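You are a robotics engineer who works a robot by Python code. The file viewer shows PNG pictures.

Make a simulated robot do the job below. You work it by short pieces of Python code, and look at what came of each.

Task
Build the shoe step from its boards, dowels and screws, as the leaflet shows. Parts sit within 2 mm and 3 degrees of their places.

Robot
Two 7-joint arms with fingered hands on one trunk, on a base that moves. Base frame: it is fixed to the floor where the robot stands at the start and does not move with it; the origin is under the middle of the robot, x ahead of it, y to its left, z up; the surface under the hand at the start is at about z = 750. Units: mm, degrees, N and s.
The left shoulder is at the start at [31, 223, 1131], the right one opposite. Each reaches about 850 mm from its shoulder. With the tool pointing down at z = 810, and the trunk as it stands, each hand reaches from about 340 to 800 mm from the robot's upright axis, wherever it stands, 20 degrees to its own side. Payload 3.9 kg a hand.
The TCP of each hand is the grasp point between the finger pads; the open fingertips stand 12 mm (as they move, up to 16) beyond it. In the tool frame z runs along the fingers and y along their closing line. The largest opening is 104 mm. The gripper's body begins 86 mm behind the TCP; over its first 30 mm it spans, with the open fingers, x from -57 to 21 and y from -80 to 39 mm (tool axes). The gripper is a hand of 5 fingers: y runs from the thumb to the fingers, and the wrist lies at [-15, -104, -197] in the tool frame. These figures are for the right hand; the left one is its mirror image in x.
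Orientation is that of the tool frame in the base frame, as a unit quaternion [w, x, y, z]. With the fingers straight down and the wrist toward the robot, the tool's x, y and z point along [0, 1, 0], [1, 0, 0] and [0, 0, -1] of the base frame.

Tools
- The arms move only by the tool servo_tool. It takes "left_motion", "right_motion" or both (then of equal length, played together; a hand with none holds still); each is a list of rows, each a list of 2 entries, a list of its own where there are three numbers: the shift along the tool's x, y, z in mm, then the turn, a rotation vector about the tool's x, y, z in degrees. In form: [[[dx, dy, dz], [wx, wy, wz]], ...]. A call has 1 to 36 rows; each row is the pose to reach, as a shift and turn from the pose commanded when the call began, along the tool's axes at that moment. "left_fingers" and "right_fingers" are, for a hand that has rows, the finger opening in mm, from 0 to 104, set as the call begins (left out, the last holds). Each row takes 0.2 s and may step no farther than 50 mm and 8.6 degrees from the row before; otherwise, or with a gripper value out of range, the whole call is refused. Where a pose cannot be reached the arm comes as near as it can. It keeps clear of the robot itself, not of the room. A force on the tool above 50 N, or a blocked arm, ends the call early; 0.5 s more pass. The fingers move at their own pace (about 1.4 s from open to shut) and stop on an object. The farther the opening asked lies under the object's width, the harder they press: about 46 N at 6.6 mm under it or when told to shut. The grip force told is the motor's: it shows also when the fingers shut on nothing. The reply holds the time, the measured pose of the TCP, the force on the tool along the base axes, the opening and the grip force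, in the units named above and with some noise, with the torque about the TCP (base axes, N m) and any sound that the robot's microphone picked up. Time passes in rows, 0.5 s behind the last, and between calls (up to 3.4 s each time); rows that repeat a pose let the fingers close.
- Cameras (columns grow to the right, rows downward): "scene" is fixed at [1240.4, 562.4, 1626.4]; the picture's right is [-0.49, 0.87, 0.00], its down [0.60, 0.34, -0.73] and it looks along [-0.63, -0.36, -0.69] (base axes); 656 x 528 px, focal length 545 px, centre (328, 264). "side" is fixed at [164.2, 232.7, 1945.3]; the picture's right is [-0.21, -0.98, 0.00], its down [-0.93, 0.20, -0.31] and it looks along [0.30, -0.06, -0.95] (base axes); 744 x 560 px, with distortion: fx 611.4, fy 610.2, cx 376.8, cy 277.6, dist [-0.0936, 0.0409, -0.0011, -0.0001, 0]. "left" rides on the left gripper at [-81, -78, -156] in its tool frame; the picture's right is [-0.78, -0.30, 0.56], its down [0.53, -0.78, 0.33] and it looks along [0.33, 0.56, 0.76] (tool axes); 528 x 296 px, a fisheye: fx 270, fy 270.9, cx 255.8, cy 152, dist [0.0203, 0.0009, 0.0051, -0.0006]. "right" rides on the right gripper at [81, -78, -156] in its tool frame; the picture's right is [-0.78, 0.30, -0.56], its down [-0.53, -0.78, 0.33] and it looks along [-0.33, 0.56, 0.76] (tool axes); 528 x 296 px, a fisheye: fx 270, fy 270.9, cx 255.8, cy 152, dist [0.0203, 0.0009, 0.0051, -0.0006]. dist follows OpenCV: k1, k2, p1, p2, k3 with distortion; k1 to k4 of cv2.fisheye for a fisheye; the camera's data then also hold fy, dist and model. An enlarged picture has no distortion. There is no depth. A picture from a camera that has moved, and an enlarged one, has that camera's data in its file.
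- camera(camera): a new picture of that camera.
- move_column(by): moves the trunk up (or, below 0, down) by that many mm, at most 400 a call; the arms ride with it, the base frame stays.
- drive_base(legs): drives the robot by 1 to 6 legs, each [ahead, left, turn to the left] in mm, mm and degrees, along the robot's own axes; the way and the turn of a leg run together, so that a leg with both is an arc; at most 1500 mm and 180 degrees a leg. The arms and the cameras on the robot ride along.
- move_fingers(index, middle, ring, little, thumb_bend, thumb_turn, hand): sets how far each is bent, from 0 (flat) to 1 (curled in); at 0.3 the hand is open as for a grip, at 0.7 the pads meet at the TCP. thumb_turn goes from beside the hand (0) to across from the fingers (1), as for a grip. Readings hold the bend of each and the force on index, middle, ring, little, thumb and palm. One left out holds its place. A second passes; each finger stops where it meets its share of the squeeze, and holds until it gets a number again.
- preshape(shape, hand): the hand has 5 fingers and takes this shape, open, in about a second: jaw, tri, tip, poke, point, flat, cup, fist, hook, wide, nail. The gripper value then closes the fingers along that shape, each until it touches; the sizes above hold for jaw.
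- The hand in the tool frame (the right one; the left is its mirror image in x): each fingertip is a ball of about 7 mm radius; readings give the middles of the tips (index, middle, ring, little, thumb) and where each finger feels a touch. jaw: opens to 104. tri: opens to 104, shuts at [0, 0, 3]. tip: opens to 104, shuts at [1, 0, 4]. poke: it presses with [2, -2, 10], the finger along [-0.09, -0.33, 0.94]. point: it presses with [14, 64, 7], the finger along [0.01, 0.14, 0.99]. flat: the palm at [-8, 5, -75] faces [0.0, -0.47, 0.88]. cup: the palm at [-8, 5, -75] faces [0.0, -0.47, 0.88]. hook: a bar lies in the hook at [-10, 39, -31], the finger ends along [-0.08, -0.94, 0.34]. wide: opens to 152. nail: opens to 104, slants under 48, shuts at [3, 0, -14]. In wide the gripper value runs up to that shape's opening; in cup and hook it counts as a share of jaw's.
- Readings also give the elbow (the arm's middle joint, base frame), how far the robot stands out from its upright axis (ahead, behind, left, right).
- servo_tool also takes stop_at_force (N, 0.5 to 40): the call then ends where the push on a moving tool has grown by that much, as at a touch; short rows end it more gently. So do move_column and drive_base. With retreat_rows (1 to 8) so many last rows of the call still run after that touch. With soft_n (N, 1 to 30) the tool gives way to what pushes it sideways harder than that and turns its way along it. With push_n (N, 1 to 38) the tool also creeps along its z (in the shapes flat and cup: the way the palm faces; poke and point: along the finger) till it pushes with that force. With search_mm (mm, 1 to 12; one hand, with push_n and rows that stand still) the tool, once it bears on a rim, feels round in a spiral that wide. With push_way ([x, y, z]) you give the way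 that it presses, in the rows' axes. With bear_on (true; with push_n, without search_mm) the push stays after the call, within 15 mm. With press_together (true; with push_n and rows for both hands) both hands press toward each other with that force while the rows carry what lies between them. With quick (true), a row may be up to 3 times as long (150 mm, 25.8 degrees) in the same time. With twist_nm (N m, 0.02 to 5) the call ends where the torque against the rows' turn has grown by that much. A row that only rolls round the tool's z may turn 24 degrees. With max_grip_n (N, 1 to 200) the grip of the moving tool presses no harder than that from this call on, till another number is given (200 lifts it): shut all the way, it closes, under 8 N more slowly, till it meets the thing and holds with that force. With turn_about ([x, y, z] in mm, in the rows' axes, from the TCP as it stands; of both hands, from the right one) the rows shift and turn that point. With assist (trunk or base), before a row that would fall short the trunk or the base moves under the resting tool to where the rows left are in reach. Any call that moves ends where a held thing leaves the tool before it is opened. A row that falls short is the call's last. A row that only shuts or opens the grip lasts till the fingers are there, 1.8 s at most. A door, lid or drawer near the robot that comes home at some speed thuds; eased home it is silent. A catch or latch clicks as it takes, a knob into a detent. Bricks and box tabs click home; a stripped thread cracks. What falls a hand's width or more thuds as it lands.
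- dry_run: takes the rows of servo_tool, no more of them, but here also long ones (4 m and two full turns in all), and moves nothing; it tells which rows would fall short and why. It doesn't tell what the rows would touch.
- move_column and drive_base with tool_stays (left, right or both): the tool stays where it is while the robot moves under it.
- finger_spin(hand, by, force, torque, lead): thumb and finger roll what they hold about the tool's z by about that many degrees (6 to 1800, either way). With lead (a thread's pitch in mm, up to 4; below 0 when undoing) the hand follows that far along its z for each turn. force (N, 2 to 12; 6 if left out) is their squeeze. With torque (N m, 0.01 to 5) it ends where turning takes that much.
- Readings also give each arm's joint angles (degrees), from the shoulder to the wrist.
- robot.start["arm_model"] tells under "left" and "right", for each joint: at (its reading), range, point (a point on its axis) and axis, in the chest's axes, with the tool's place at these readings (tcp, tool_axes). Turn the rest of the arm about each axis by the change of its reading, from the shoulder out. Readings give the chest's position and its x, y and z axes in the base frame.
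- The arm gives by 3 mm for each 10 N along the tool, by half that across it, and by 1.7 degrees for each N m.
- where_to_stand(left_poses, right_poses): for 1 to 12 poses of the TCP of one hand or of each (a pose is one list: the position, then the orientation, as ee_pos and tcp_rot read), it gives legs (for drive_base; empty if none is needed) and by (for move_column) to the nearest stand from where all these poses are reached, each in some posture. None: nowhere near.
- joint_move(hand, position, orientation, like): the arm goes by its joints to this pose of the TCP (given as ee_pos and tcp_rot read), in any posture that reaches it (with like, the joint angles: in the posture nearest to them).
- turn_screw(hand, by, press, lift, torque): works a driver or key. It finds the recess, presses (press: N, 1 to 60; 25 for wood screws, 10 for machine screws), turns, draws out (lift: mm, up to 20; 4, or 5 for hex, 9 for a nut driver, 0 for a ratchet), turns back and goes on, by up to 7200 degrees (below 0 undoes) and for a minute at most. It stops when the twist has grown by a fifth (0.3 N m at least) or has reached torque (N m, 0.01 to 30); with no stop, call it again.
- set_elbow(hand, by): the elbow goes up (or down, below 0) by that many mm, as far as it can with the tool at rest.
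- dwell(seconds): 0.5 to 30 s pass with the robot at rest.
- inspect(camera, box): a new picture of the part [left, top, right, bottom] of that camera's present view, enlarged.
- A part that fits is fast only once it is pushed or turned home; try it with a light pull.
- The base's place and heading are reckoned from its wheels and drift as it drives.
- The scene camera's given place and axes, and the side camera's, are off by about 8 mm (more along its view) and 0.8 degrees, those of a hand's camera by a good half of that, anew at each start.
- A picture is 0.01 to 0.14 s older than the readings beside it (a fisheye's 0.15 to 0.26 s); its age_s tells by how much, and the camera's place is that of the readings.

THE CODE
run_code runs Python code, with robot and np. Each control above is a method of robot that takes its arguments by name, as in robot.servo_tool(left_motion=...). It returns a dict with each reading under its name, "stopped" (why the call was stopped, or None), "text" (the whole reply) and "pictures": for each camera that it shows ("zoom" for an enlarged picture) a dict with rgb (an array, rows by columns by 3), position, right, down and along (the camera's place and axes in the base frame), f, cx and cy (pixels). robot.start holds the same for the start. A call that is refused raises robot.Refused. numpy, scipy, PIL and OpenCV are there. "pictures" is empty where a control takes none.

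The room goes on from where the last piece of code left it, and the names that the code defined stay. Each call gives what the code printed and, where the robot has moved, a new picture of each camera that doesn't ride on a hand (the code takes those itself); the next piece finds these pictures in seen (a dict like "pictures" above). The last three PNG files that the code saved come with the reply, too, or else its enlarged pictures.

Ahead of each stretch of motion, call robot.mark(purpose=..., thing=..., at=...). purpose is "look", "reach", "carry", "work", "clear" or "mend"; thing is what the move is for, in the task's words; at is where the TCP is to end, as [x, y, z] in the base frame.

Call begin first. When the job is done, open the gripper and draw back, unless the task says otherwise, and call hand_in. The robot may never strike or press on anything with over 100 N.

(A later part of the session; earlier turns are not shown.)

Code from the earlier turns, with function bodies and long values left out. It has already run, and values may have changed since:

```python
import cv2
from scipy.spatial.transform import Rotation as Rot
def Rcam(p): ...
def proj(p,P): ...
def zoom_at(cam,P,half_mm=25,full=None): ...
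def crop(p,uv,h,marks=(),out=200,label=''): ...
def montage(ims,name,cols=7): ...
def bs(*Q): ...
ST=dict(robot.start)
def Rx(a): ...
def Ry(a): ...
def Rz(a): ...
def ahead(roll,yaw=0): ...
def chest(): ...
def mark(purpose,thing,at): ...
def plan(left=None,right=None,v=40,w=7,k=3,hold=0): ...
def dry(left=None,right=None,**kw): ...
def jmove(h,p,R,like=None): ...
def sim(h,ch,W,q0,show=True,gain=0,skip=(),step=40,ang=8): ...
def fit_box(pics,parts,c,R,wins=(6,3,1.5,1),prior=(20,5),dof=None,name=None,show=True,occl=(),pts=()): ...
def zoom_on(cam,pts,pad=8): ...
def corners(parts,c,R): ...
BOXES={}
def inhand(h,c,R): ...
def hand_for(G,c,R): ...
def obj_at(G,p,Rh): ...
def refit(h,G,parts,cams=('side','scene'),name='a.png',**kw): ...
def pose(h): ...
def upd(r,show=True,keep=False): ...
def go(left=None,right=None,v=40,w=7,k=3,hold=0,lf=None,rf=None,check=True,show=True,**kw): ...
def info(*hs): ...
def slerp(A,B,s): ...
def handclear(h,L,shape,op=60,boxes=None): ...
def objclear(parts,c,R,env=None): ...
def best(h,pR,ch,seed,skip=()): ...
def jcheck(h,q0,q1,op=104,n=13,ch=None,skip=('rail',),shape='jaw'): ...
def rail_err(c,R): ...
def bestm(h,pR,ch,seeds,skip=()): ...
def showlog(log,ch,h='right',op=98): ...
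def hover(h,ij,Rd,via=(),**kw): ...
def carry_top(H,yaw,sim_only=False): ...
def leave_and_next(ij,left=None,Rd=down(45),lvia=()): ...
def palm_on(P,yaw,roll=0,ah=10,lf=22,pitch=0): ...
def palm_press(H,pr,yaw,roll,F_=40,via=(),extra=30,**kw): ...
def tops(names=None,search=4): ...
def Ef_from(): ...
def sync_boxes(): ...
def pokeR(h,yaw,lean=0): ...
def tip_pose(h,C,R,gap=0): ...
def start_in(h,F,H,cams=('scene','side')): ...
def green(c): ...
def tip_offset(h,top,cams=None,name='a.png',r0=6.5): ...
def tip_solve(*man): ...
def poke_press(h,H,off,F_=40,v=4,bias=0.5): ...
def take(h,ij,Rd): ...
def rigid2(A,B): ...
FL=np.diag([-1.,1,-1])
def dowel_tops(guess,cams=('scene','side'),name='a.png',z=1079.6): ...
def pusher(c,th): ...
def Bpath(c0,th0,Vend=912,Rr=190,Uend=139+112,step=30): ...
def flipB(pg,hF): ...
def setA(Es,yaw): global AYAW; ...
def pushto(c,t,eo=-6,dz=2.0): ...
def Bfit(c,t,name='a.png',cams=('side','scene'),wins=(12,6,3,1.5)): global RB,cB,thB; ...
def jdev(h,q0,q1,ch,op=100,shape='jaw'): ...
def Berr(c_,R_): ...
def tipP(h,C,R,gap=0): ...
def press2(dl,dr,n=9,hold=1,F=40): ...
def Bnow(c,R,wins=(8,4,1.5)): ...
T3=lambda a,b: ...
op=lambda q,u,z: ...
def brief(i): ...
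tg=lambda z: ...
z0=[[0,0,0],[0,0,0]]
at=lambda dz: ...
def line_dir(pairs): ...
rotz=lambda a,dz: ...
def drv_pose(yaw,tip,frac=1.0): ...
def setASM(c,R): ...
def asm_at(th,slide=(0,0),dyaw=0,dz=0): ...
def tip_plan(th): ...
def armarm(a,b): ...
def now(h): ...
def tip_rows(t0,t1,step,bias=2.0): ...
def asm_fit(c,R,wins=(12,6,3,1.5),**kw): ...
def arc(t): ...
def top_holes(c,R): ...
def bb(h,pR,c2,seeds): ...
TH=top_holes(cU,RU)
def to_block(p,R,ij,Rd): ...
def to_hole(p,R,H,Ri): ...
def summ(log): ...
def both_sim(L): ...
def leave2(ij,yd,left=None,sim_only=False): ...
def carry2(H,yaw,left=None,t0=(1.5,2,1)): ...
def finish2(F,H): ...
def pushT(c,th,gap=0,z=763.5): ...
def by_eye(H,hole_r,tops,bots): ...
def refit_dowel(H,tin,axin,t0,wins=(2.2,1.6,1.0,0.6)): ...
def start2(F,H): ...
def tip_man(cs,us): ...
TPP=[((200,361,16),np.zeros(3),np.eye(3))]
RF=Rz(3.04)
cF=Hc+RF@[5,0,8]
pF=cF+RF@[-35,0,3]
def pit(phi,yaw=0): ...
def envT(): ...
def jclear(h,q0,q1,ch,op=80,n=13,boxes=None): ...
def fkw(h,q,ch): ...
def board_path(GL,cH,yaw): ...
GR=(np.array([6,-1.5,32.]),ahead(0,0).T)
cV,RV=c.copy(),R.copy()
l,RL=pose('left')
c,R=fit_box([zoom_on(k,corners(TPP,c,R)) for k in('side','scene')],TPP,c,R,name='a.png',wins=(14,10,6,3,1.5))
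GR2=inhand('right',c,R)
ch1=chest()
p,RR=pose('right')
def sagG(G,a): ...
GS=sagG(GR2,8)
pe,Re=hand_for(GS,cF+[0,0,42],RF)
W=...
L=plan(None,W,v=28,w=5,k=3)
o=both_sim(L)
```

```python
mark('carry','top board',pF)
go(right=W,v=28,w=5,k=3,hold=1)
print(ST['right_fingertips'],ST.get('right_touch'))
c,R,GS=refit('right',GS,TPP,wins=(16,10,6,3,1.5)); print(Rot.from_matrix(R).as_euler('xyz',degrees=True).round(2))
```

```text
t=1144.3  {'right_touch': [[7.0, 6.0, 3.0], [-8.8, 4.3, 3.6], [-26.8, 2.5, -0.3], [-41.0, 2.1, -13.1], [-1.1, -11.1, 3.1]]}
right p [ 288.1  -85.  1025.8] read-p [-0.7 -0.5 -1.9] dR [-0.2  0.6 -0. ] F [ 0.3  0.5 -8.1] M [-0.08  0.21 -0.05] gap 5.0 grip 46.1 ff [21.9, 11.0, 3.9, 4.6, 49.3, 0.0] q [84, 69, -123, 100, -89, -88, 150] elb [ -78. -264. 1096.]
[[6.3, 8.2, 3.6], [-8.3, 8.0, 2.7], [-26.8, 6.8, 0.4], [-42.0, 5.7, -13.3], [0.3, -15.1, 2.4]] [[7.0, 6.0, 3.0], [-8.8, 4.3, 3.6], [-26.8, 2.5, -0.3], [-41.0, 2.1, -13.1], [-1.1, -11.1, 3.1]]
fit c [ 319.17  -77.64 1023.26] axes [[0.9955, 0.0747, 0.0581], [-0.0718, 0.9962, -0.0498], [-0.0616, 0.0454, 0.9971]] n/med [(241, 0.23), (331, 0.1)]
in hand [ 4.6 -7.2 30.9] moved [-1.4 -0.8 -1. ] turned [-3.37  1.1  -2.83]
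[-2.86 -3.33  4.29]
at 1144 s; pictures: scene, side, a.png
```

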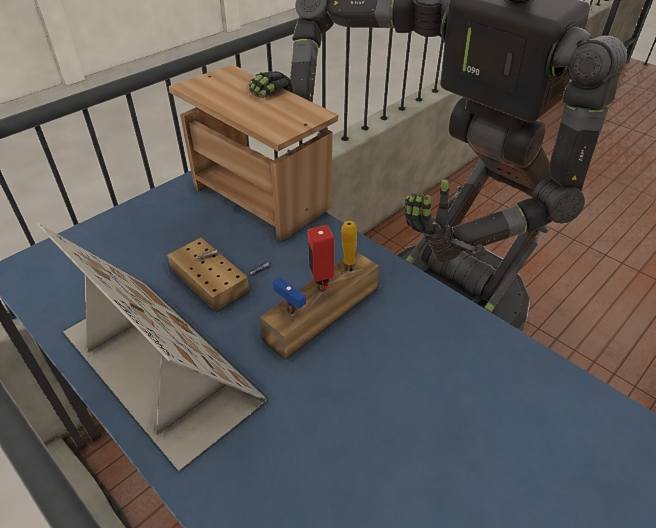

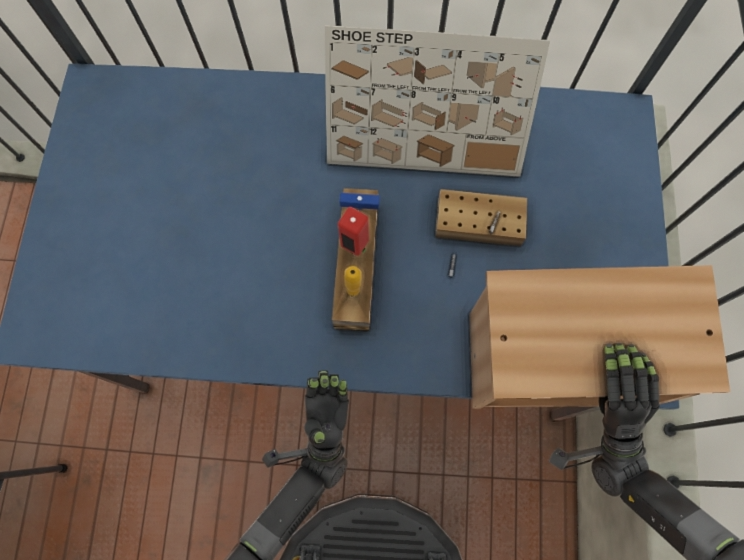

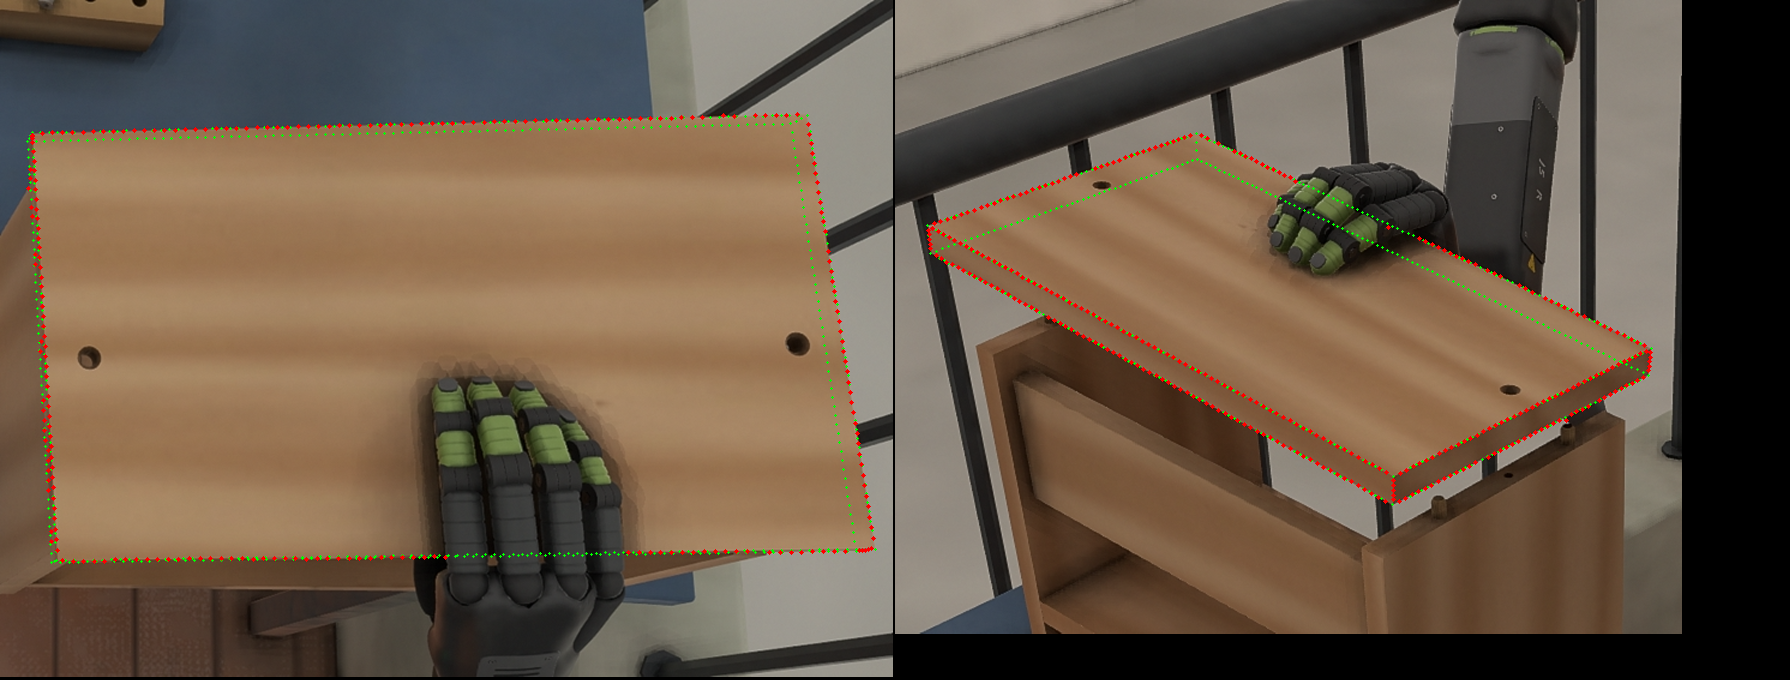

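```python
cB_,RB_=c.copy(),R.copy()
def topH(c,R,z=-8): return {s+n:c+R@[x,y,z] for s,y in(('A',160),('B',-160)) for n,x in(('f',-55),('s',-8),('b',45))}
def Terr(c,R):
    Hh=topH(c,R); E={k:(Hh[k]-TH[k]-[0,0,10]) for k in('Af','Ab','Bf','Bb')}
    print({k:v.round(1).tolist() for k,v in E.items()}); return E
Terr(c,R)
def ringview(cam,P,items,half=22,out=420):
    q=zoom_at(cam,bs(P),half*1.3); k=q['f']/((bs(P)-q['position'])@Rcam(q))[2]; uv=proj(q,bs(P))[0]; s=out/(2*half*k); im=crop(q,uv,half*k,[],out,cam)
    th=np.linspace(0,2*np.pi,24,endpoint=False); ring=np.c_[np.cos(th),np.sin(th),0*th]
    for C,r_,col in items:
        for u in (proj(q,bs(C+r_*ring))-uv)*s+out/2-0.5: cv2.circle(im,(int(round(u[0])),int(round(u[1]))),1,col,-1)
    return im
Hh=topH(c,R); ims=[]
for cam,ks in (('scene',('Af','Ab')),('right',('Bf','Bb','Ab'))):
    for k in ks:
        try: ims.append(ringview(cam,(TH[k]+Hh[k])/2,[(TH[k],4,(0,255,0)),(TH[k]+[0,0,10],2.8,(0,255,255)),(Hh[k],4,(255,0,0))],half=32))
        except Exception as e: print(cam,k,e)
montage(ims,'a.png',4)
BOXES['top']=(TPP[0][0],c,R)
qa=np.array(ST['left_joint angles'],float)
for P_ in ([280,230,1090],[260,270,1080],[230,300,1080]):
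  for yw in (-50,):
    tg=(np.array(P_,float),pokeR('left',yw)); b=best('left',tg,ch1,np.array([91,9,-82,84,63,-44,34.])); q1=np.array(b[4],float); print(P_,b,jdev('left',qa,q1,ch1),jclear('left',qa,q1,ch1,70))
jcheck('left',qa,q1,op=70,skip=(),n=9)
```

```text
{'Af': [-3.0, -3.4, 20.1], 'Ab': [-3.3, -1.2, 25.9], 'Bf': [3.0, -3.1, 36.1], 'Bb': [2.7, -0.9, 41.9]}
right Bf 'NoneType' object is not subscriptable
right Bb 'NoneType' object is not subscriptable
[280, 230, 1090] (88, 44, 269, (171, 'hand', 'top'), [88, 29, -64, 100, 74, -59, 22], [83.0, 626.0, 1116.0]) (84, 816, 928) ((36, 'wrist', 'table'), 74)
[260, 270, 1080] (72, 36, 265, (197, 'hand', 'top'), [87, 37, -63, 107, 77, -58, 22], [59.0, 667.0, 1110.0]) (99, 816, 928) ((38, 'wrist', 'table'), 103)
[230, 300, 1080] (58, 29, 252, (225, 'hand', 'top'), [80, 41, -54, 115, 77, -64, 21], [39.0, 687.0, 1084.0]) (121, 816, 928) ((39, 'wrist', 'table'), 128)
[180. 367. 925.] minz 813 minV 331 elb [-149.  522.  814.] (52, 'hand', 'table') 50
[249. 342. 977.] minz 860 minV 317 elb [-105.  545.  830.] (36, 'wrist', 'table') 91
[ 299.  310. 1025.] minz 911 minV 297 elb [-64. 566. 853.] (52, 'hand', 'sdrv') 131
[ 327.  276. 1064.] minz 961 minV 262 elb [-28. 588. 883.] (52, 'hand', 'sdrv') 165
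[ 334.  245. 1090.] minz 1011 minV 234 elb [  1. 608. 918.] (86, 'hand', 'sdrv') 194
[ 322.  226. 1100.] minz 1056 minV 221 elb [ 23. 629. 957.] (128, 'hand', 'sdrv') 217
[ 296.  225. 1097.] minz 1074 minV 211 elb [ 37. 648. 998.] (165, 'hand', 'sdrv') 227
[ 263.  248. 1086.] minz 1063 minV 222 elb [  43.  667. 1041.] (196, 'hand', 'sdrv') 223
[ 227.  295. 1075.] minz 1059 minV 257 elb [  41.  685. 1082.] (219, 'hand', 'top') 205
at 1144 s; pictures: a.png
```

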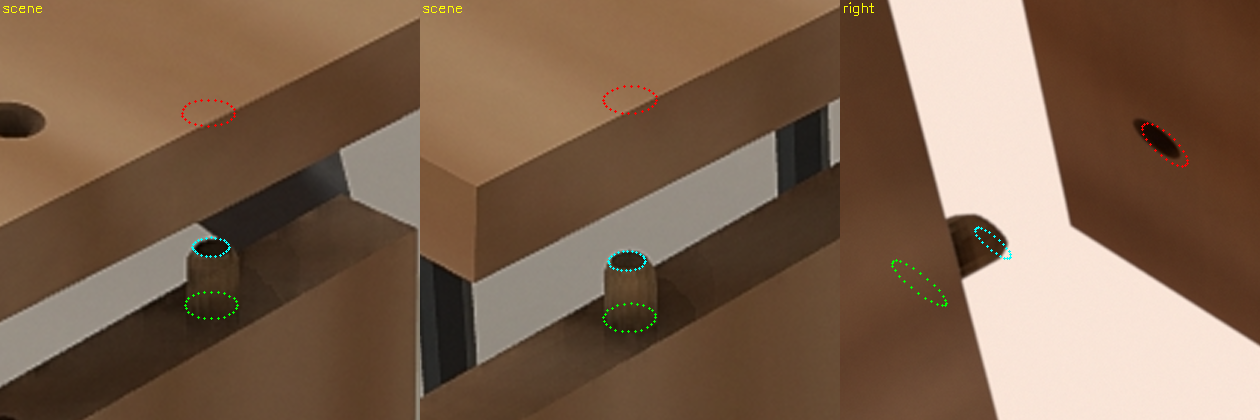

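```python
tg=(np.array([285,195,1075.]),pokeR('left',-50)); b=best('left',tg,ch1,np.array([91,9,-82,84,63,-44,34.])); q1=np.array(b[4],float); print(b,jdev('left',qa,q1,ch1),jclear('left',qa,q1,ch1,70))
assert jclear('left',qa,q1,ch1,70)[1]>40
mark('reach','top board',TH['As']+[0,0,30])
upd(robot.preshape(shape='poke',hand='left'),False,keep=True)
jmove('left',*tg,like=q1)
print(ST['left_fingertips'])
c,R,GS=refit('right',GS,TPP,wins=(6,3,1.5)); E=Terr(c,R); print(Rot.from_matrix(R).as_euler('xyz',degrees=True).round(2))
```

```text
(92, 46, 266, (135, 'hand', 'top'), [87, 23, -65, 97, 70, -59, 24], [94.0, 598.0, 1109.0]) (73, 816, 928) ((36, 'wrist', 'table'), 47)
t=1150.3  {'right_touch': [[7.1, 5.9, 3.3], [-9.9, 3.3, 3.1], [-25.4, 1.1, -0.5], [-40.5, 0.5, -13.7], [-0.4, -10.6, 3.1]]}
left p [ 284.8  193.7 1074.3] read-p [0. 0. 0.] dR [0. 0. 0.] F [-0.3 -0.3 -0.3] M [-0.02 -0.02  0.02] gap 0.0 grip 0.1 ff [0.1, 0.0, 0.0, 0.0, 0.0, 0.1] q [87, 24, -64, 98, 69, -60, 24] elb [  95.  599. 1104.]
[[-1.8, -0.9, 3.2], [8.7, -3.7, -46.7], [25.1, -6.7, -54.9], [37.2, -9.6, -60.6], [-5.6, -2.9, -42.0]]
fit c [ 320.14  -76.51 1022.58] axes [[0.9951, 0.0849, 0.05], [-0.0847, 0.9964, -0.0054], [-0.0502, 0.0011, 0.9987]] n/med [(255, 0.21), (330, 0.11)]
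in hand [ 6.7 -6.3 32.4] moved [2.2 0.9 1.4] turned [-0.13  0.31  2.79]
{'Af': [-4.2, -2.4, 27.0], 'Ab': [-4.5, 0.8, 32.0], 'Bf': [6.0, -2.2, 28.7], 'Bb': [5.7, 1.0, 33.7]}
[-0.31 -2.86  4.88]
at 1150 s; pictures: scene, side, a.png
```

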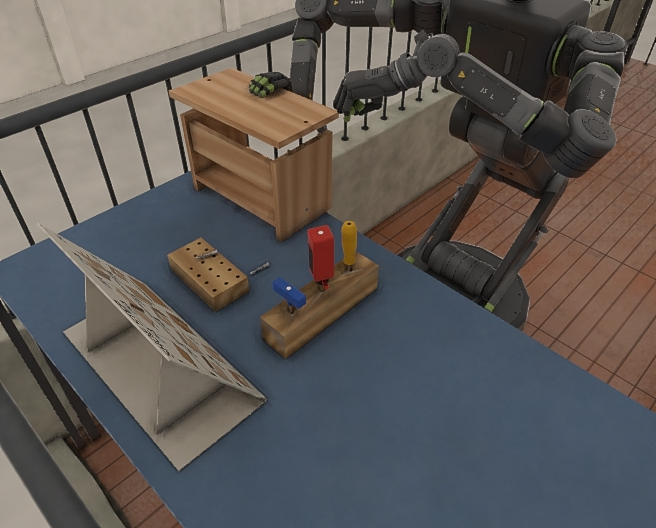

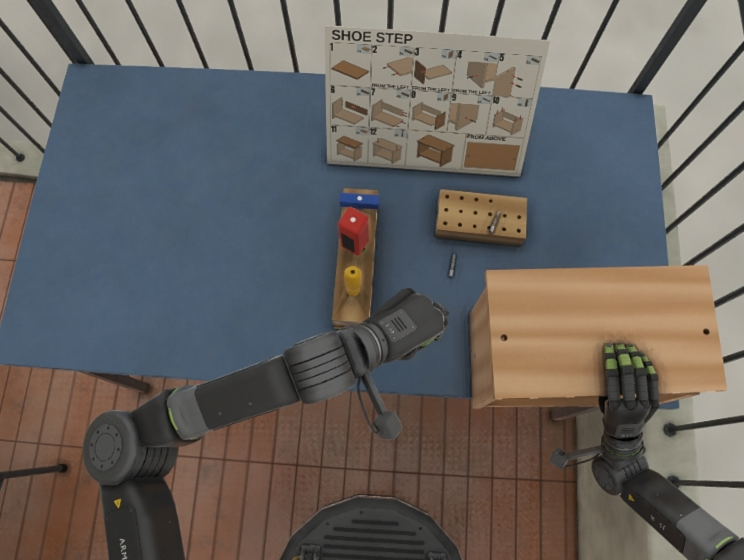

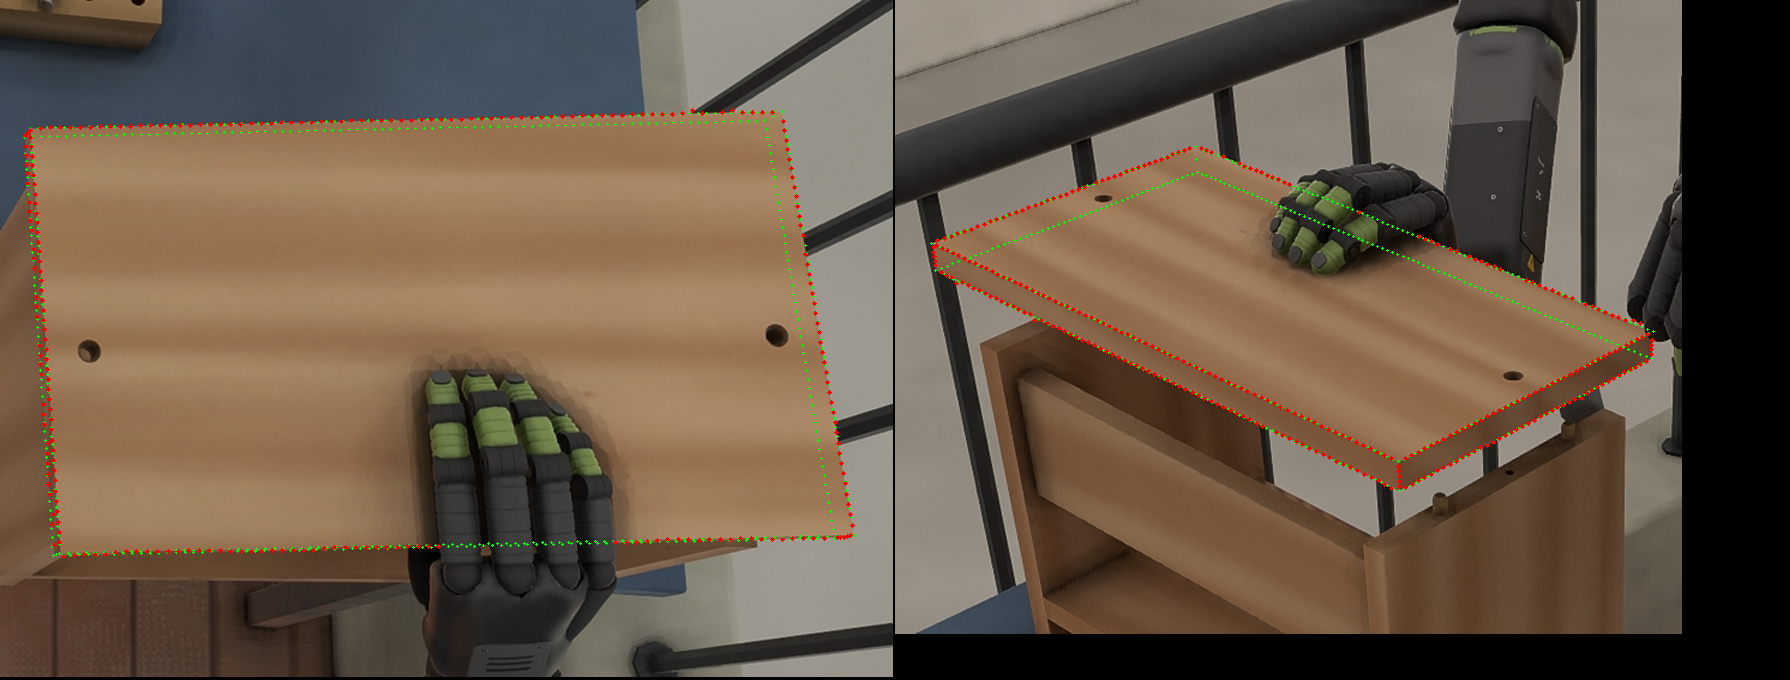

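```python
pe,Re=hand_for(GS,cF+[0,0,17],RF)
mark('carry','top board',pe-[0,0,10])
go(right=[(pe+[0,0,8],Re),(pe,Re)],v=6,w=1.5,k=1,hold=1)
c,R,GS=refit('right',GS,TPP,wins=(6,3,1.5)); E=Terr(c,R); print(Rot.from_matrix(R).as_euler('xyz',degrees=True).round(2))
```

```text
t=1152.2  {'right_touch': [[6.6, 6.3, 2.8], [-10.3, 2.7, 3.0], [-26.1, 0.6, 0.1], [-40.8, -0.2, -14.8], [0.8, -11.2, 2.8]]}
right p [ 287.5  -84.7 1002.7] read-p [-0.2 -0.3  1.8] dR [ 0.4 -0.2  0.3] F [-0.4 -0.  -8.6] M [-0.07  0.23  0.  ] gap 4.2 grip 46.4 ff [22.0, 9.3, 6.0, 4.1, 49.5, 0.0] q [81, 68, -123, 100, -87, -89, 148] elb [ -72. -260. 1092.]
fit c [ 319.6   -76.2  1001.04] axes [[0.9986, 0.0531, 0.0009], [-0.0531, 0.9986, 0.0077], [-0.0005, -0.0077, 1.0]] n/med [(296, 0.15), (333, 0.13)]
in hand [ 6.2 -4.3 32.4] moved [-0.5  2.   0. ] turned [-0.06 -0.06  0.43]
{'Af': [-0.2, 0.1, 10.2], 'Ab': [-0.2, 0.1, 10.3], 'Bf': [-0.2, -0.4, 7.8], 'Bb': [-0.2, -0.4, 7.9]}
[ 0.44 -0.05  3.04]
at 1152 s; pictures: scene, side, a.png
```

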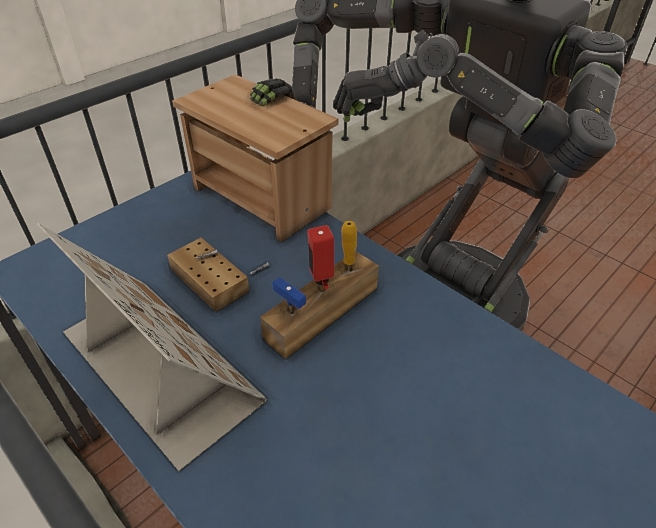

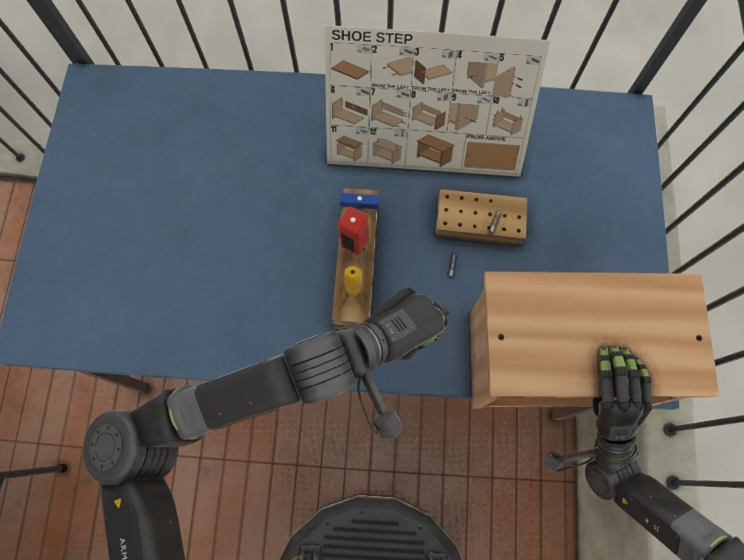

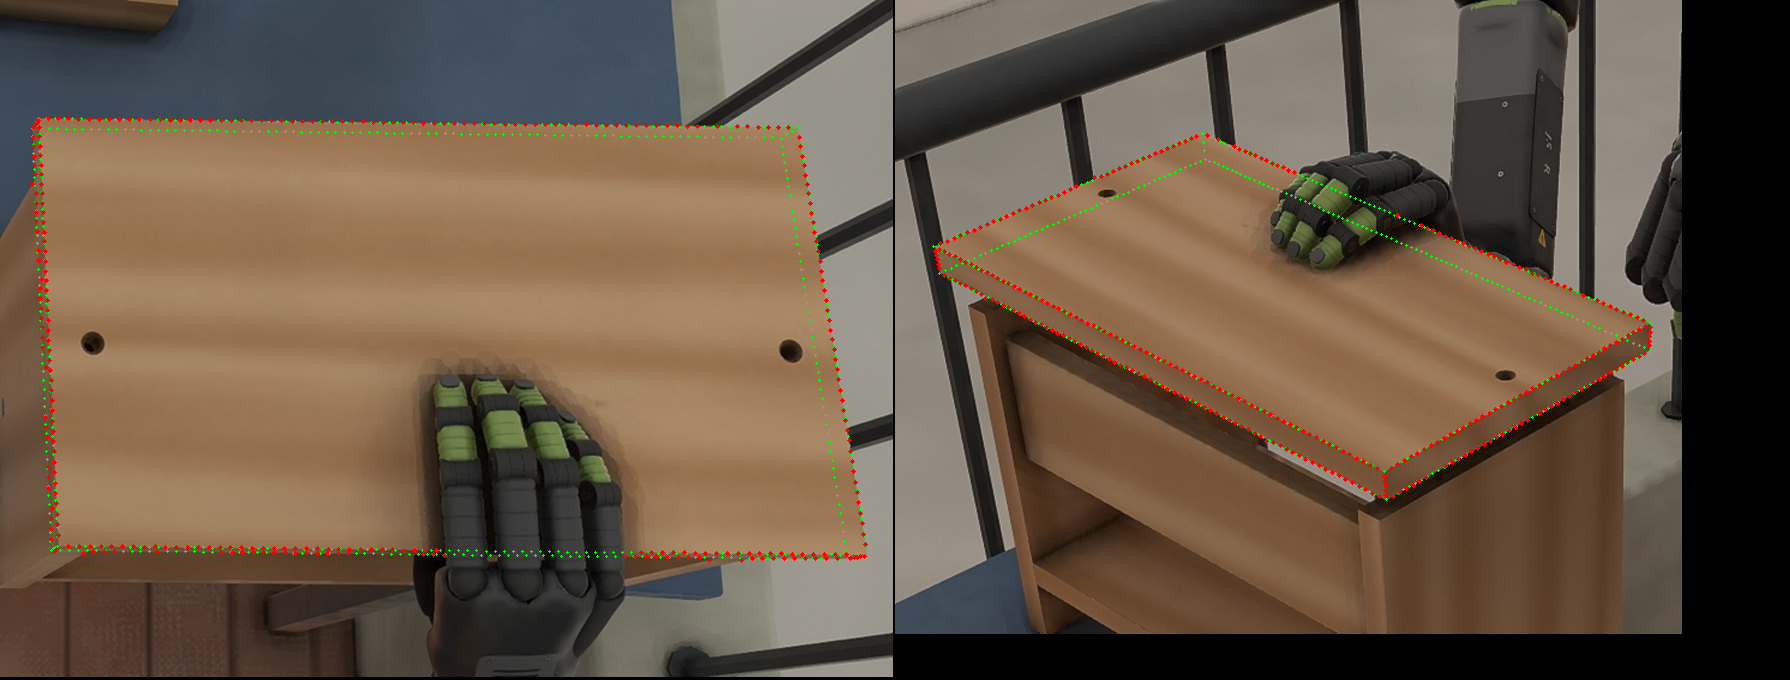

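```python
pe,Re=hand_for(GS,cF+[0,0,10],RF)
go(right=[(pe+[0,0,3],Re),(pe+[0,0,-9],Re)],v=2.5,w=1,k=1,stop_at_force=13)
c,R,GS2=refit('right',GS,TPP,wins=(6,3,1.5)); E=Terr(c,R); print(Rot.from_matrix(R).as_euler('xyz',degrees=True).round(2))
```

```text
t=1154.6 STOPPED: stopped in row 8 (right hand): the force on the tool changed by as much as was asked; the commanded pose now lies on the row's line, as far along as the tool got {'right_touch': [[7.1, 6.1, 4.4], [-12.3, 3.0, 3.2], [-28.4, 1.7, -0.2], [-41.4, 0.3, -14.5], [0.2, -11.4, 2.6]], 'stopped in row 8 (right hand)': "the force on the tool changed by as much as was asked; the commanded pose now lies on the row's line, as far along as the tool got"}
right p [286.9 -84.3 989.7] read-p [-0.2 -0.3  1.8] dR [ 0.4 -0.2  0.3] F [ 0.4 -0.8 -2. ] M [-0.14  0.18  0.01] gap 3.0 grip 46.1 ff [23.2, 9.3, 6.8, 4.3, 45.7, 0.1] q [79, 66, -122, 97, -87, -91, 148] elb [ -70. -257. 1081.]
fit c [319.94 -75.9  989.14] axes [[0.9985, 0.0532, 0.0088], [-0.0532, 0.9986, 0.0023], [-0.0087, -0.0028, 1.0]] n/med [(273, 0.18), (338, 0.09)]
in hand [ 5.8 -3.4 33.4] moved [-0.3  1.   1.1] turned [-0.35 -0.06  0.48]
{'Af': [0.2, 0.3, -3.0], 'Ab': [0.2, 0.3, -2.1], 'Bf': [0.2, -0.2, -3.7], 'Bb': [0.2, -0.1, -2.8]}
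[ 0.13 -0.51  3.05]
at 1155 s; pictures: scene, side, a.png
```

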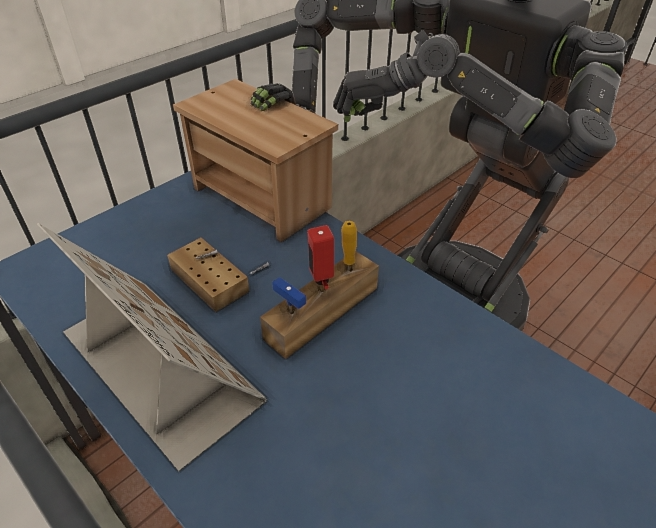

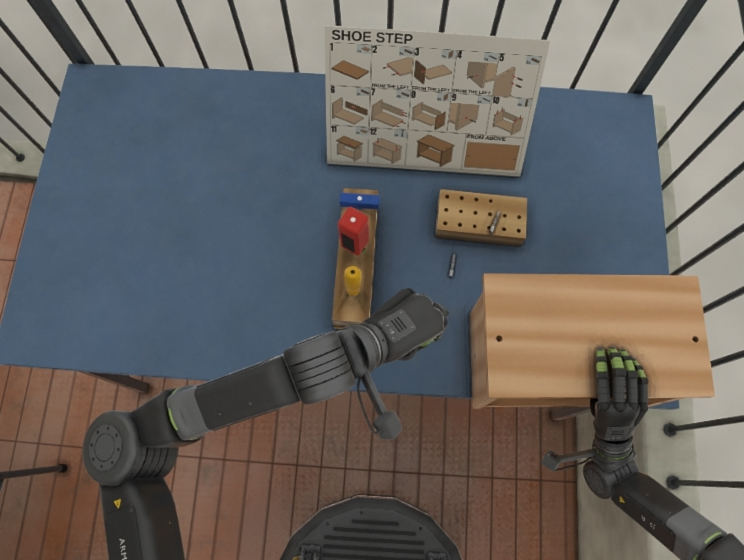

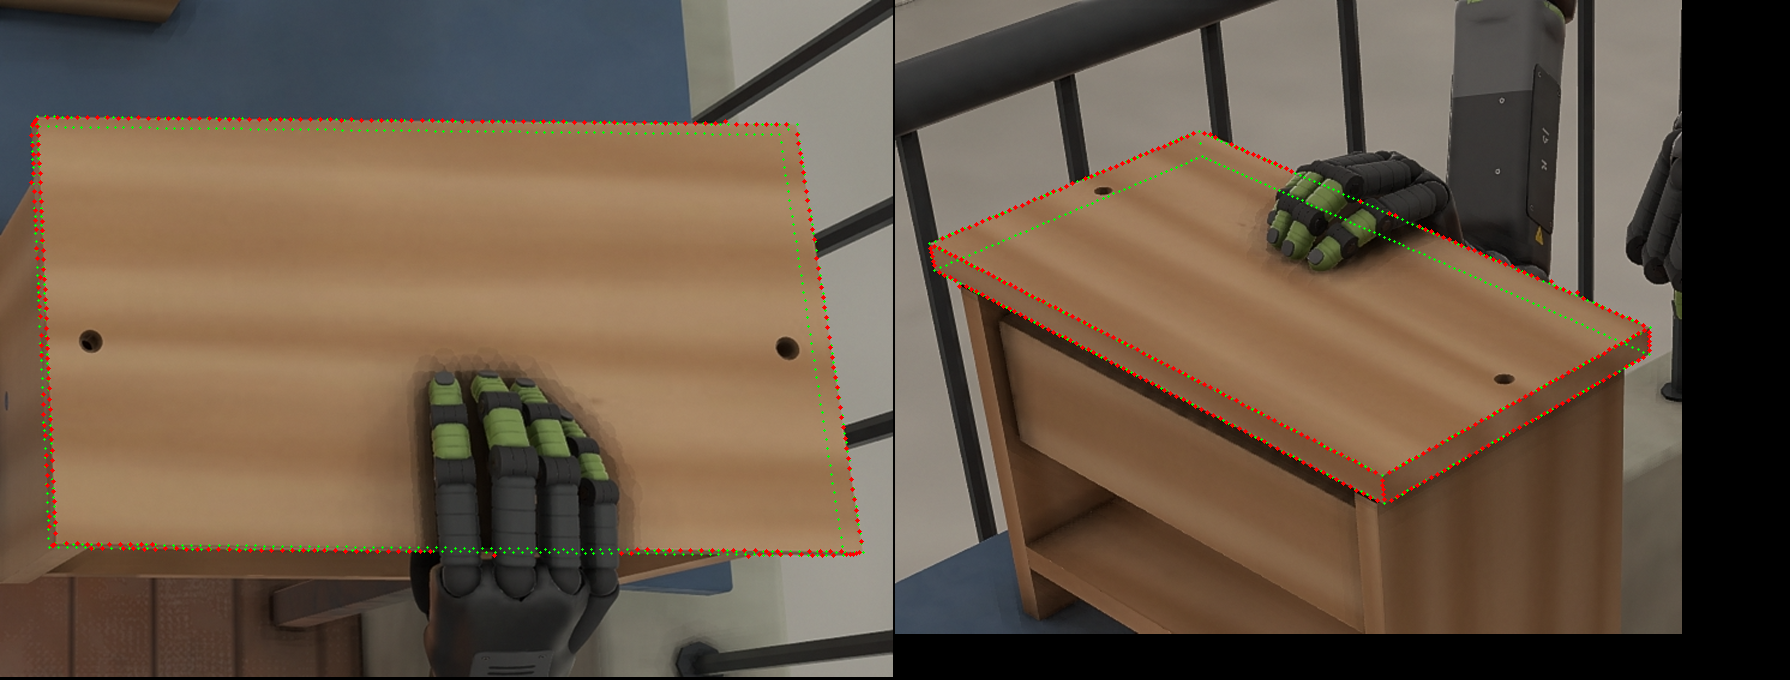

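```python
cP,RP=c.copy(),R.copy(); BOXES['top']=(TPP[0][0],cP,RP)
PA=cP+RP@[-5,146,8]; PB=cP+RP@[-5,-146,8]; print(PA,PB)
p,RR=pose('right'); ch1=chest()
RpR=pokeR('right',12); tR=np.array([1.7,0,3.5]); pB_=PB+[0,0,7+22]-RpR@tR
back=p+np.array([-92,-6,0.])
for gain in (0,0.04):
  for W in ([(back,RR),(back+[-5,-25,70],slerp(RR,RpR,0.2)),(np.array([250,-170,1085.]),slerp(RR,RpR,0.6)),(pB_+[0,0,20],RpR),(pB_,RpR)],):
    q,log=sim('right',ch1,[(p,RR)]+W,np.array(ST['right_joint angles'],float),show=False,gain=gain,skip=(('top','hand'),))
    print(summ(log),max(x[4] for x in log))
showlog(log,ch1,op=64); dry(right=W,v=30,w=7)
```

```text
[307.1   69.6  997.43] [ 322.65 -221.98  996.76]
((55, 'elbow', 'handrail'), 16, np.float64(0.0), [-23, 116, 9, 83, -24, 24, 138], array([-124., -259., 1253.])) 33.21502257694073
((42, 'elbow', 'handrail'), 14, np.float64(0.0), [-27, 110, 20, 83, -42, 28, 151], array([-131., -271., 1224.])) 22.125622656465627
[256. -86. 990.] [ 53  73 -92 103 -97 -83 146] elb [-120. -272. 1056.] dq 5 (45, 'elbow', 'handrail') 277 [20] 0.0
[226. -88. 990.] [ 51  76 -93 107 -98 -86 145] elb [-137. -279. 1066.] dq 4 (42, 'elbow', 'handrail') 263 [20] 0.0
[195. -90. 990.] [  48   80  -95  111 -100  -89  143] elb [-153. -284. 1076.] dq 4 (42, 'elbow', 'handrail') 248 [25] 0.0
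[ 192. -103. 1025.] [ 52  90 -93 121 -94 -77 146] elb [-193. -293. 1120.] dq 11 (61, 'elbow', 'handrail') 250 [17] 0.0
[ 190. -115. 1060.] [ 56 100 -89 128 -88 -63 150] elb [-237. -292. 1158.] dq 13 (90, 'elbow', 'handrail') 255 [33] 0.0
[ 205. -129. 1066.] [ 58 104 -84 128 -82 -50 154] elb [-253. -289. 1170.] dq 13 (102, 'elbow', 'handrail') 271 [31] 0.0
[ 220. -143. 1072.] [ 60 106 -78 126 -77 -36 157] elb [-263. -287. 1176.] dq 14 (108, 'elbow', 'handrail') 288 [33] 0.0
[ 235. -156. 1079.] [ 61 106 -71 122 -71 -21 158] elb [-263. -286. 1178.] dq 14 (110, 'elbow', 'handrail') 303 [38] 0.0
[ 250. -170. 1085.] [ 56 105 -60 117 -60  -7 153] elb [-254. -287. 1183.] dq 13 (113, 'elbow', 'handrail') 319 [47] 0.0
[ 268. -184. 1076.] [ 36 104 -39 111 -51   1 150] elb [-230. -286. 1200.] dq 20 (126, 'wrist', 'top') 331 [41] 0.0
[ 286. -197. 1067.] [ 14 105 -17 103 -51  11 154] elb [-202. -284. 1213.] dq 21 (120, 'wrist', 'top') 341 [36] 0.0
[ 304. -211. 1058.] [ -7 105   5  93 -50  21 156] elb [-170. -281. 1217.] dq 22 (117, 'hand', 'B') 345 [31] 0.0
[ 322. -224. 1049.] [-25 111  20  82 -42  30 152] elb [-132. -269. 1232.] dq 17 (110, 'hand', 'B') 334 [27] 0.0
[ 322. -224. 1029.] [-27 110  20  83 -42  28 151] elb [-131. -271. 1224.] dq 2 (90, 'hand', 'B') 336 [7] 0.0
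dry 18 rows: ['every row is in reach']
at 1155 s; pictures: scene, side
```

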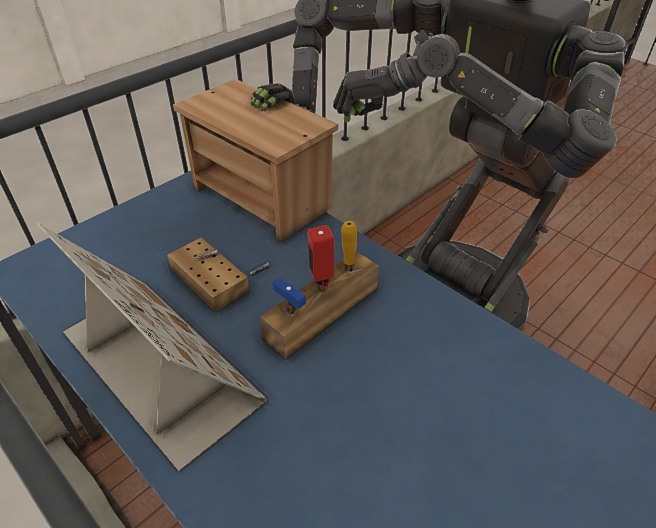

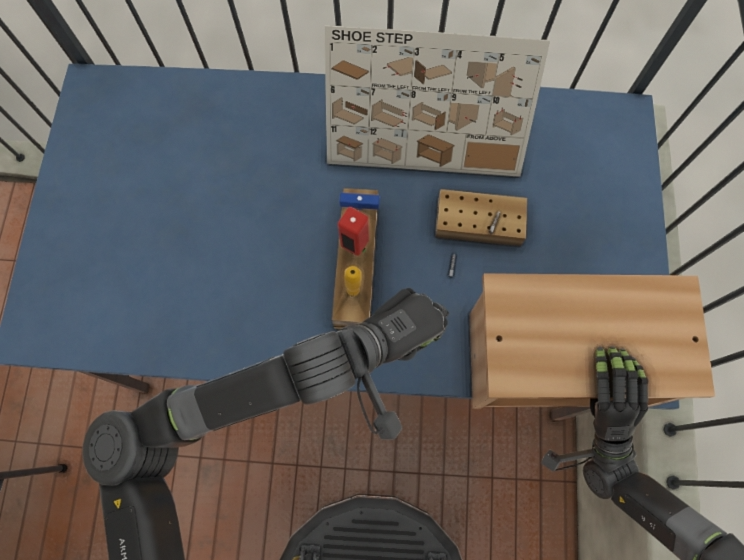

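```python
RpL=pokeR('left',-50); pa=tip_pose('left',PA,RpL,0)[0]
mark('reach','top board',pa)
go(left=[(pa+[-3,25,45],RpL),(pa+[0,0,22],RpL),(pa+[0,0,7],RpL)],v=24,k=2,show=False)
go(left=[(pa+[0,0,-9],RpL)],v=3,k=1,stop_at_force=5); info('right')
```

```text
t=1158.5 STOPPED: stopped in row 6 (left hand): the force on the tool changed by as much as was asked; the commanded pose now lies on the row's line, as far along as the tool got {'right_touch': [[6.6, 5.8, 3.5], [-11.6, 2.7, 2.8], [-27.5, 0.9, -1.0], [-41.0, 0.3, -14.0], [0.1, -11.3, 2.7]], 'stopped in row 6 (left hand)': "the force on the tool changed by as much as was asked; the commanded pose now lies on the row's line, as far along as the tool got"}
left p [ 308.9   71.5 1004. ] read-p [-1.   0.1  1.4] dR [-0.   0.1  0.1] F [-0.6 -0.3  1.2] M [-0.   -0.03  0.01] gap 0.0 grip 0.0 ff [1.5, 0.0, 0.1, 0.0, 0.0, 0.0] q [83, 4, -71, 80, 58, -51, 27] elb [ 111.  486. 1079.]
right p [286.9 -84.3 989.7] read-p [-0.2 -0.4  1.8] dR [ 0.3 -0.1  0.3] F [ 0.1  0.8 -5.1] M [-0.17  0.2   0.  ] gap 3.0 grip 46.1 ff [22.5, 8.9, 6.7, 5.3, 48.2, 0.1] q [79, 66, -122, 98, -88, -90, 148] elb [ -69. -257. 1084.]
at 1159 s; pictures: scene, side
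```

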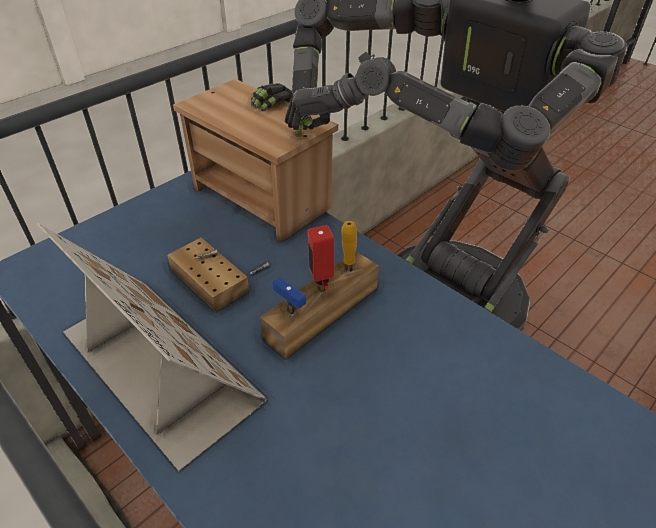

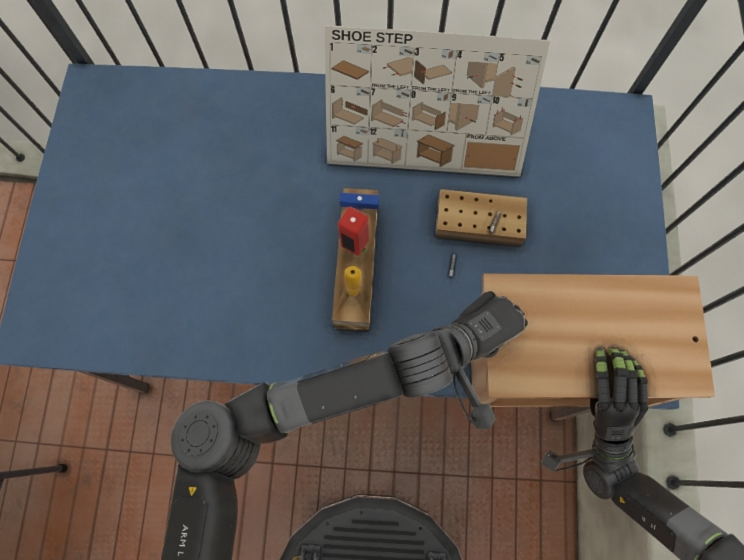

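```python
p,RR=pose('right'); back=p+np.array([-95,-6,0.])
W=[(p+[-25,-1.5,0],RR),(back,RR),(back+[-5,-25,70],slerp(RR,RpR,0.2)),(np.array([250,-170,1090.]),slerp(RR,RpR,0.6)),(pB_+[0,0,28],RpR)]
mark('clear','top board',back)
upd(robot.servo_tool(right_motion=[z0]*3,right_fingers=68),False,keep=True); print(ST['right_finger_gap'],ST['right_finger forces'],ST['right_wrist_force'])
assert ST['right_finger_gap']>55
go(right=[W[0],W[1]],v=30,k=1,show=False)
c,R=fit_box([zoom_on(k,corners(TPP,cP,RP)) for k in('side','scene')],TPP,cP,RP,name='a.png',wins=(4,2,1)); E=Terr(c,R); info()
print(handclear('right',plan(None,W[2:],v=30,k=2)['right'],'jaw',68))
```

```text
65.8 [0.0, 0.0, 0.0, 0.2, 0.0, 0.0] [-0.2, -1.1, 0.2]
fit c [319.94 -75.62 988.82] axes [[0.9986, 0.0532, 0.007], [-0.0532, 0.9986, 0.0004], [-0.007, -0.0007, 1.0]] n/med [(270, 0.12), (323, 0.09)]
{'Af': [0.2, 0.6, -3.5], 'Ab': [0.2, 0.6, -2.8], 'Bf': [0.2, 0.1, -3.6], 'Bb': [0.2, 0.1, -2.9]}
left p [ 308.9   71.5 1004. ] read-p [-1.1  0.2  1.6] dR [-0.   0.1  0.1] F [0.  0.3 1.1] M [ 0.02  0.02 -0.03] gap 0.0 grip 0.1 ff [1.0, 0.0, 0.0, 0.0, 0.0, 0.0] q [83, 4, -71, 80, 58, -51, 27] elb [ 111.  486. 1079.]
right p [191.9 -90.3 989.7] read-p [ 0.5 -1.4  0.9] dR [ 0.3 -0.1  0.3] F [ 0.3 -0.2 -0.7] M [-0.02  0.    0.02] gap 65.8 grip 0.1 ff [0.0, 0.1, 0.1, 0.0, 0.0, 0.0] q [74, 78, -124, 112, -97, -94, 143] elb [-128. -279. 1094.]
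[21, 21, 28, 33, 33, 37, 44, 48, 46, 42, 39, 36, 34]
at 1163 s; pictures: scene, side, a.png
```

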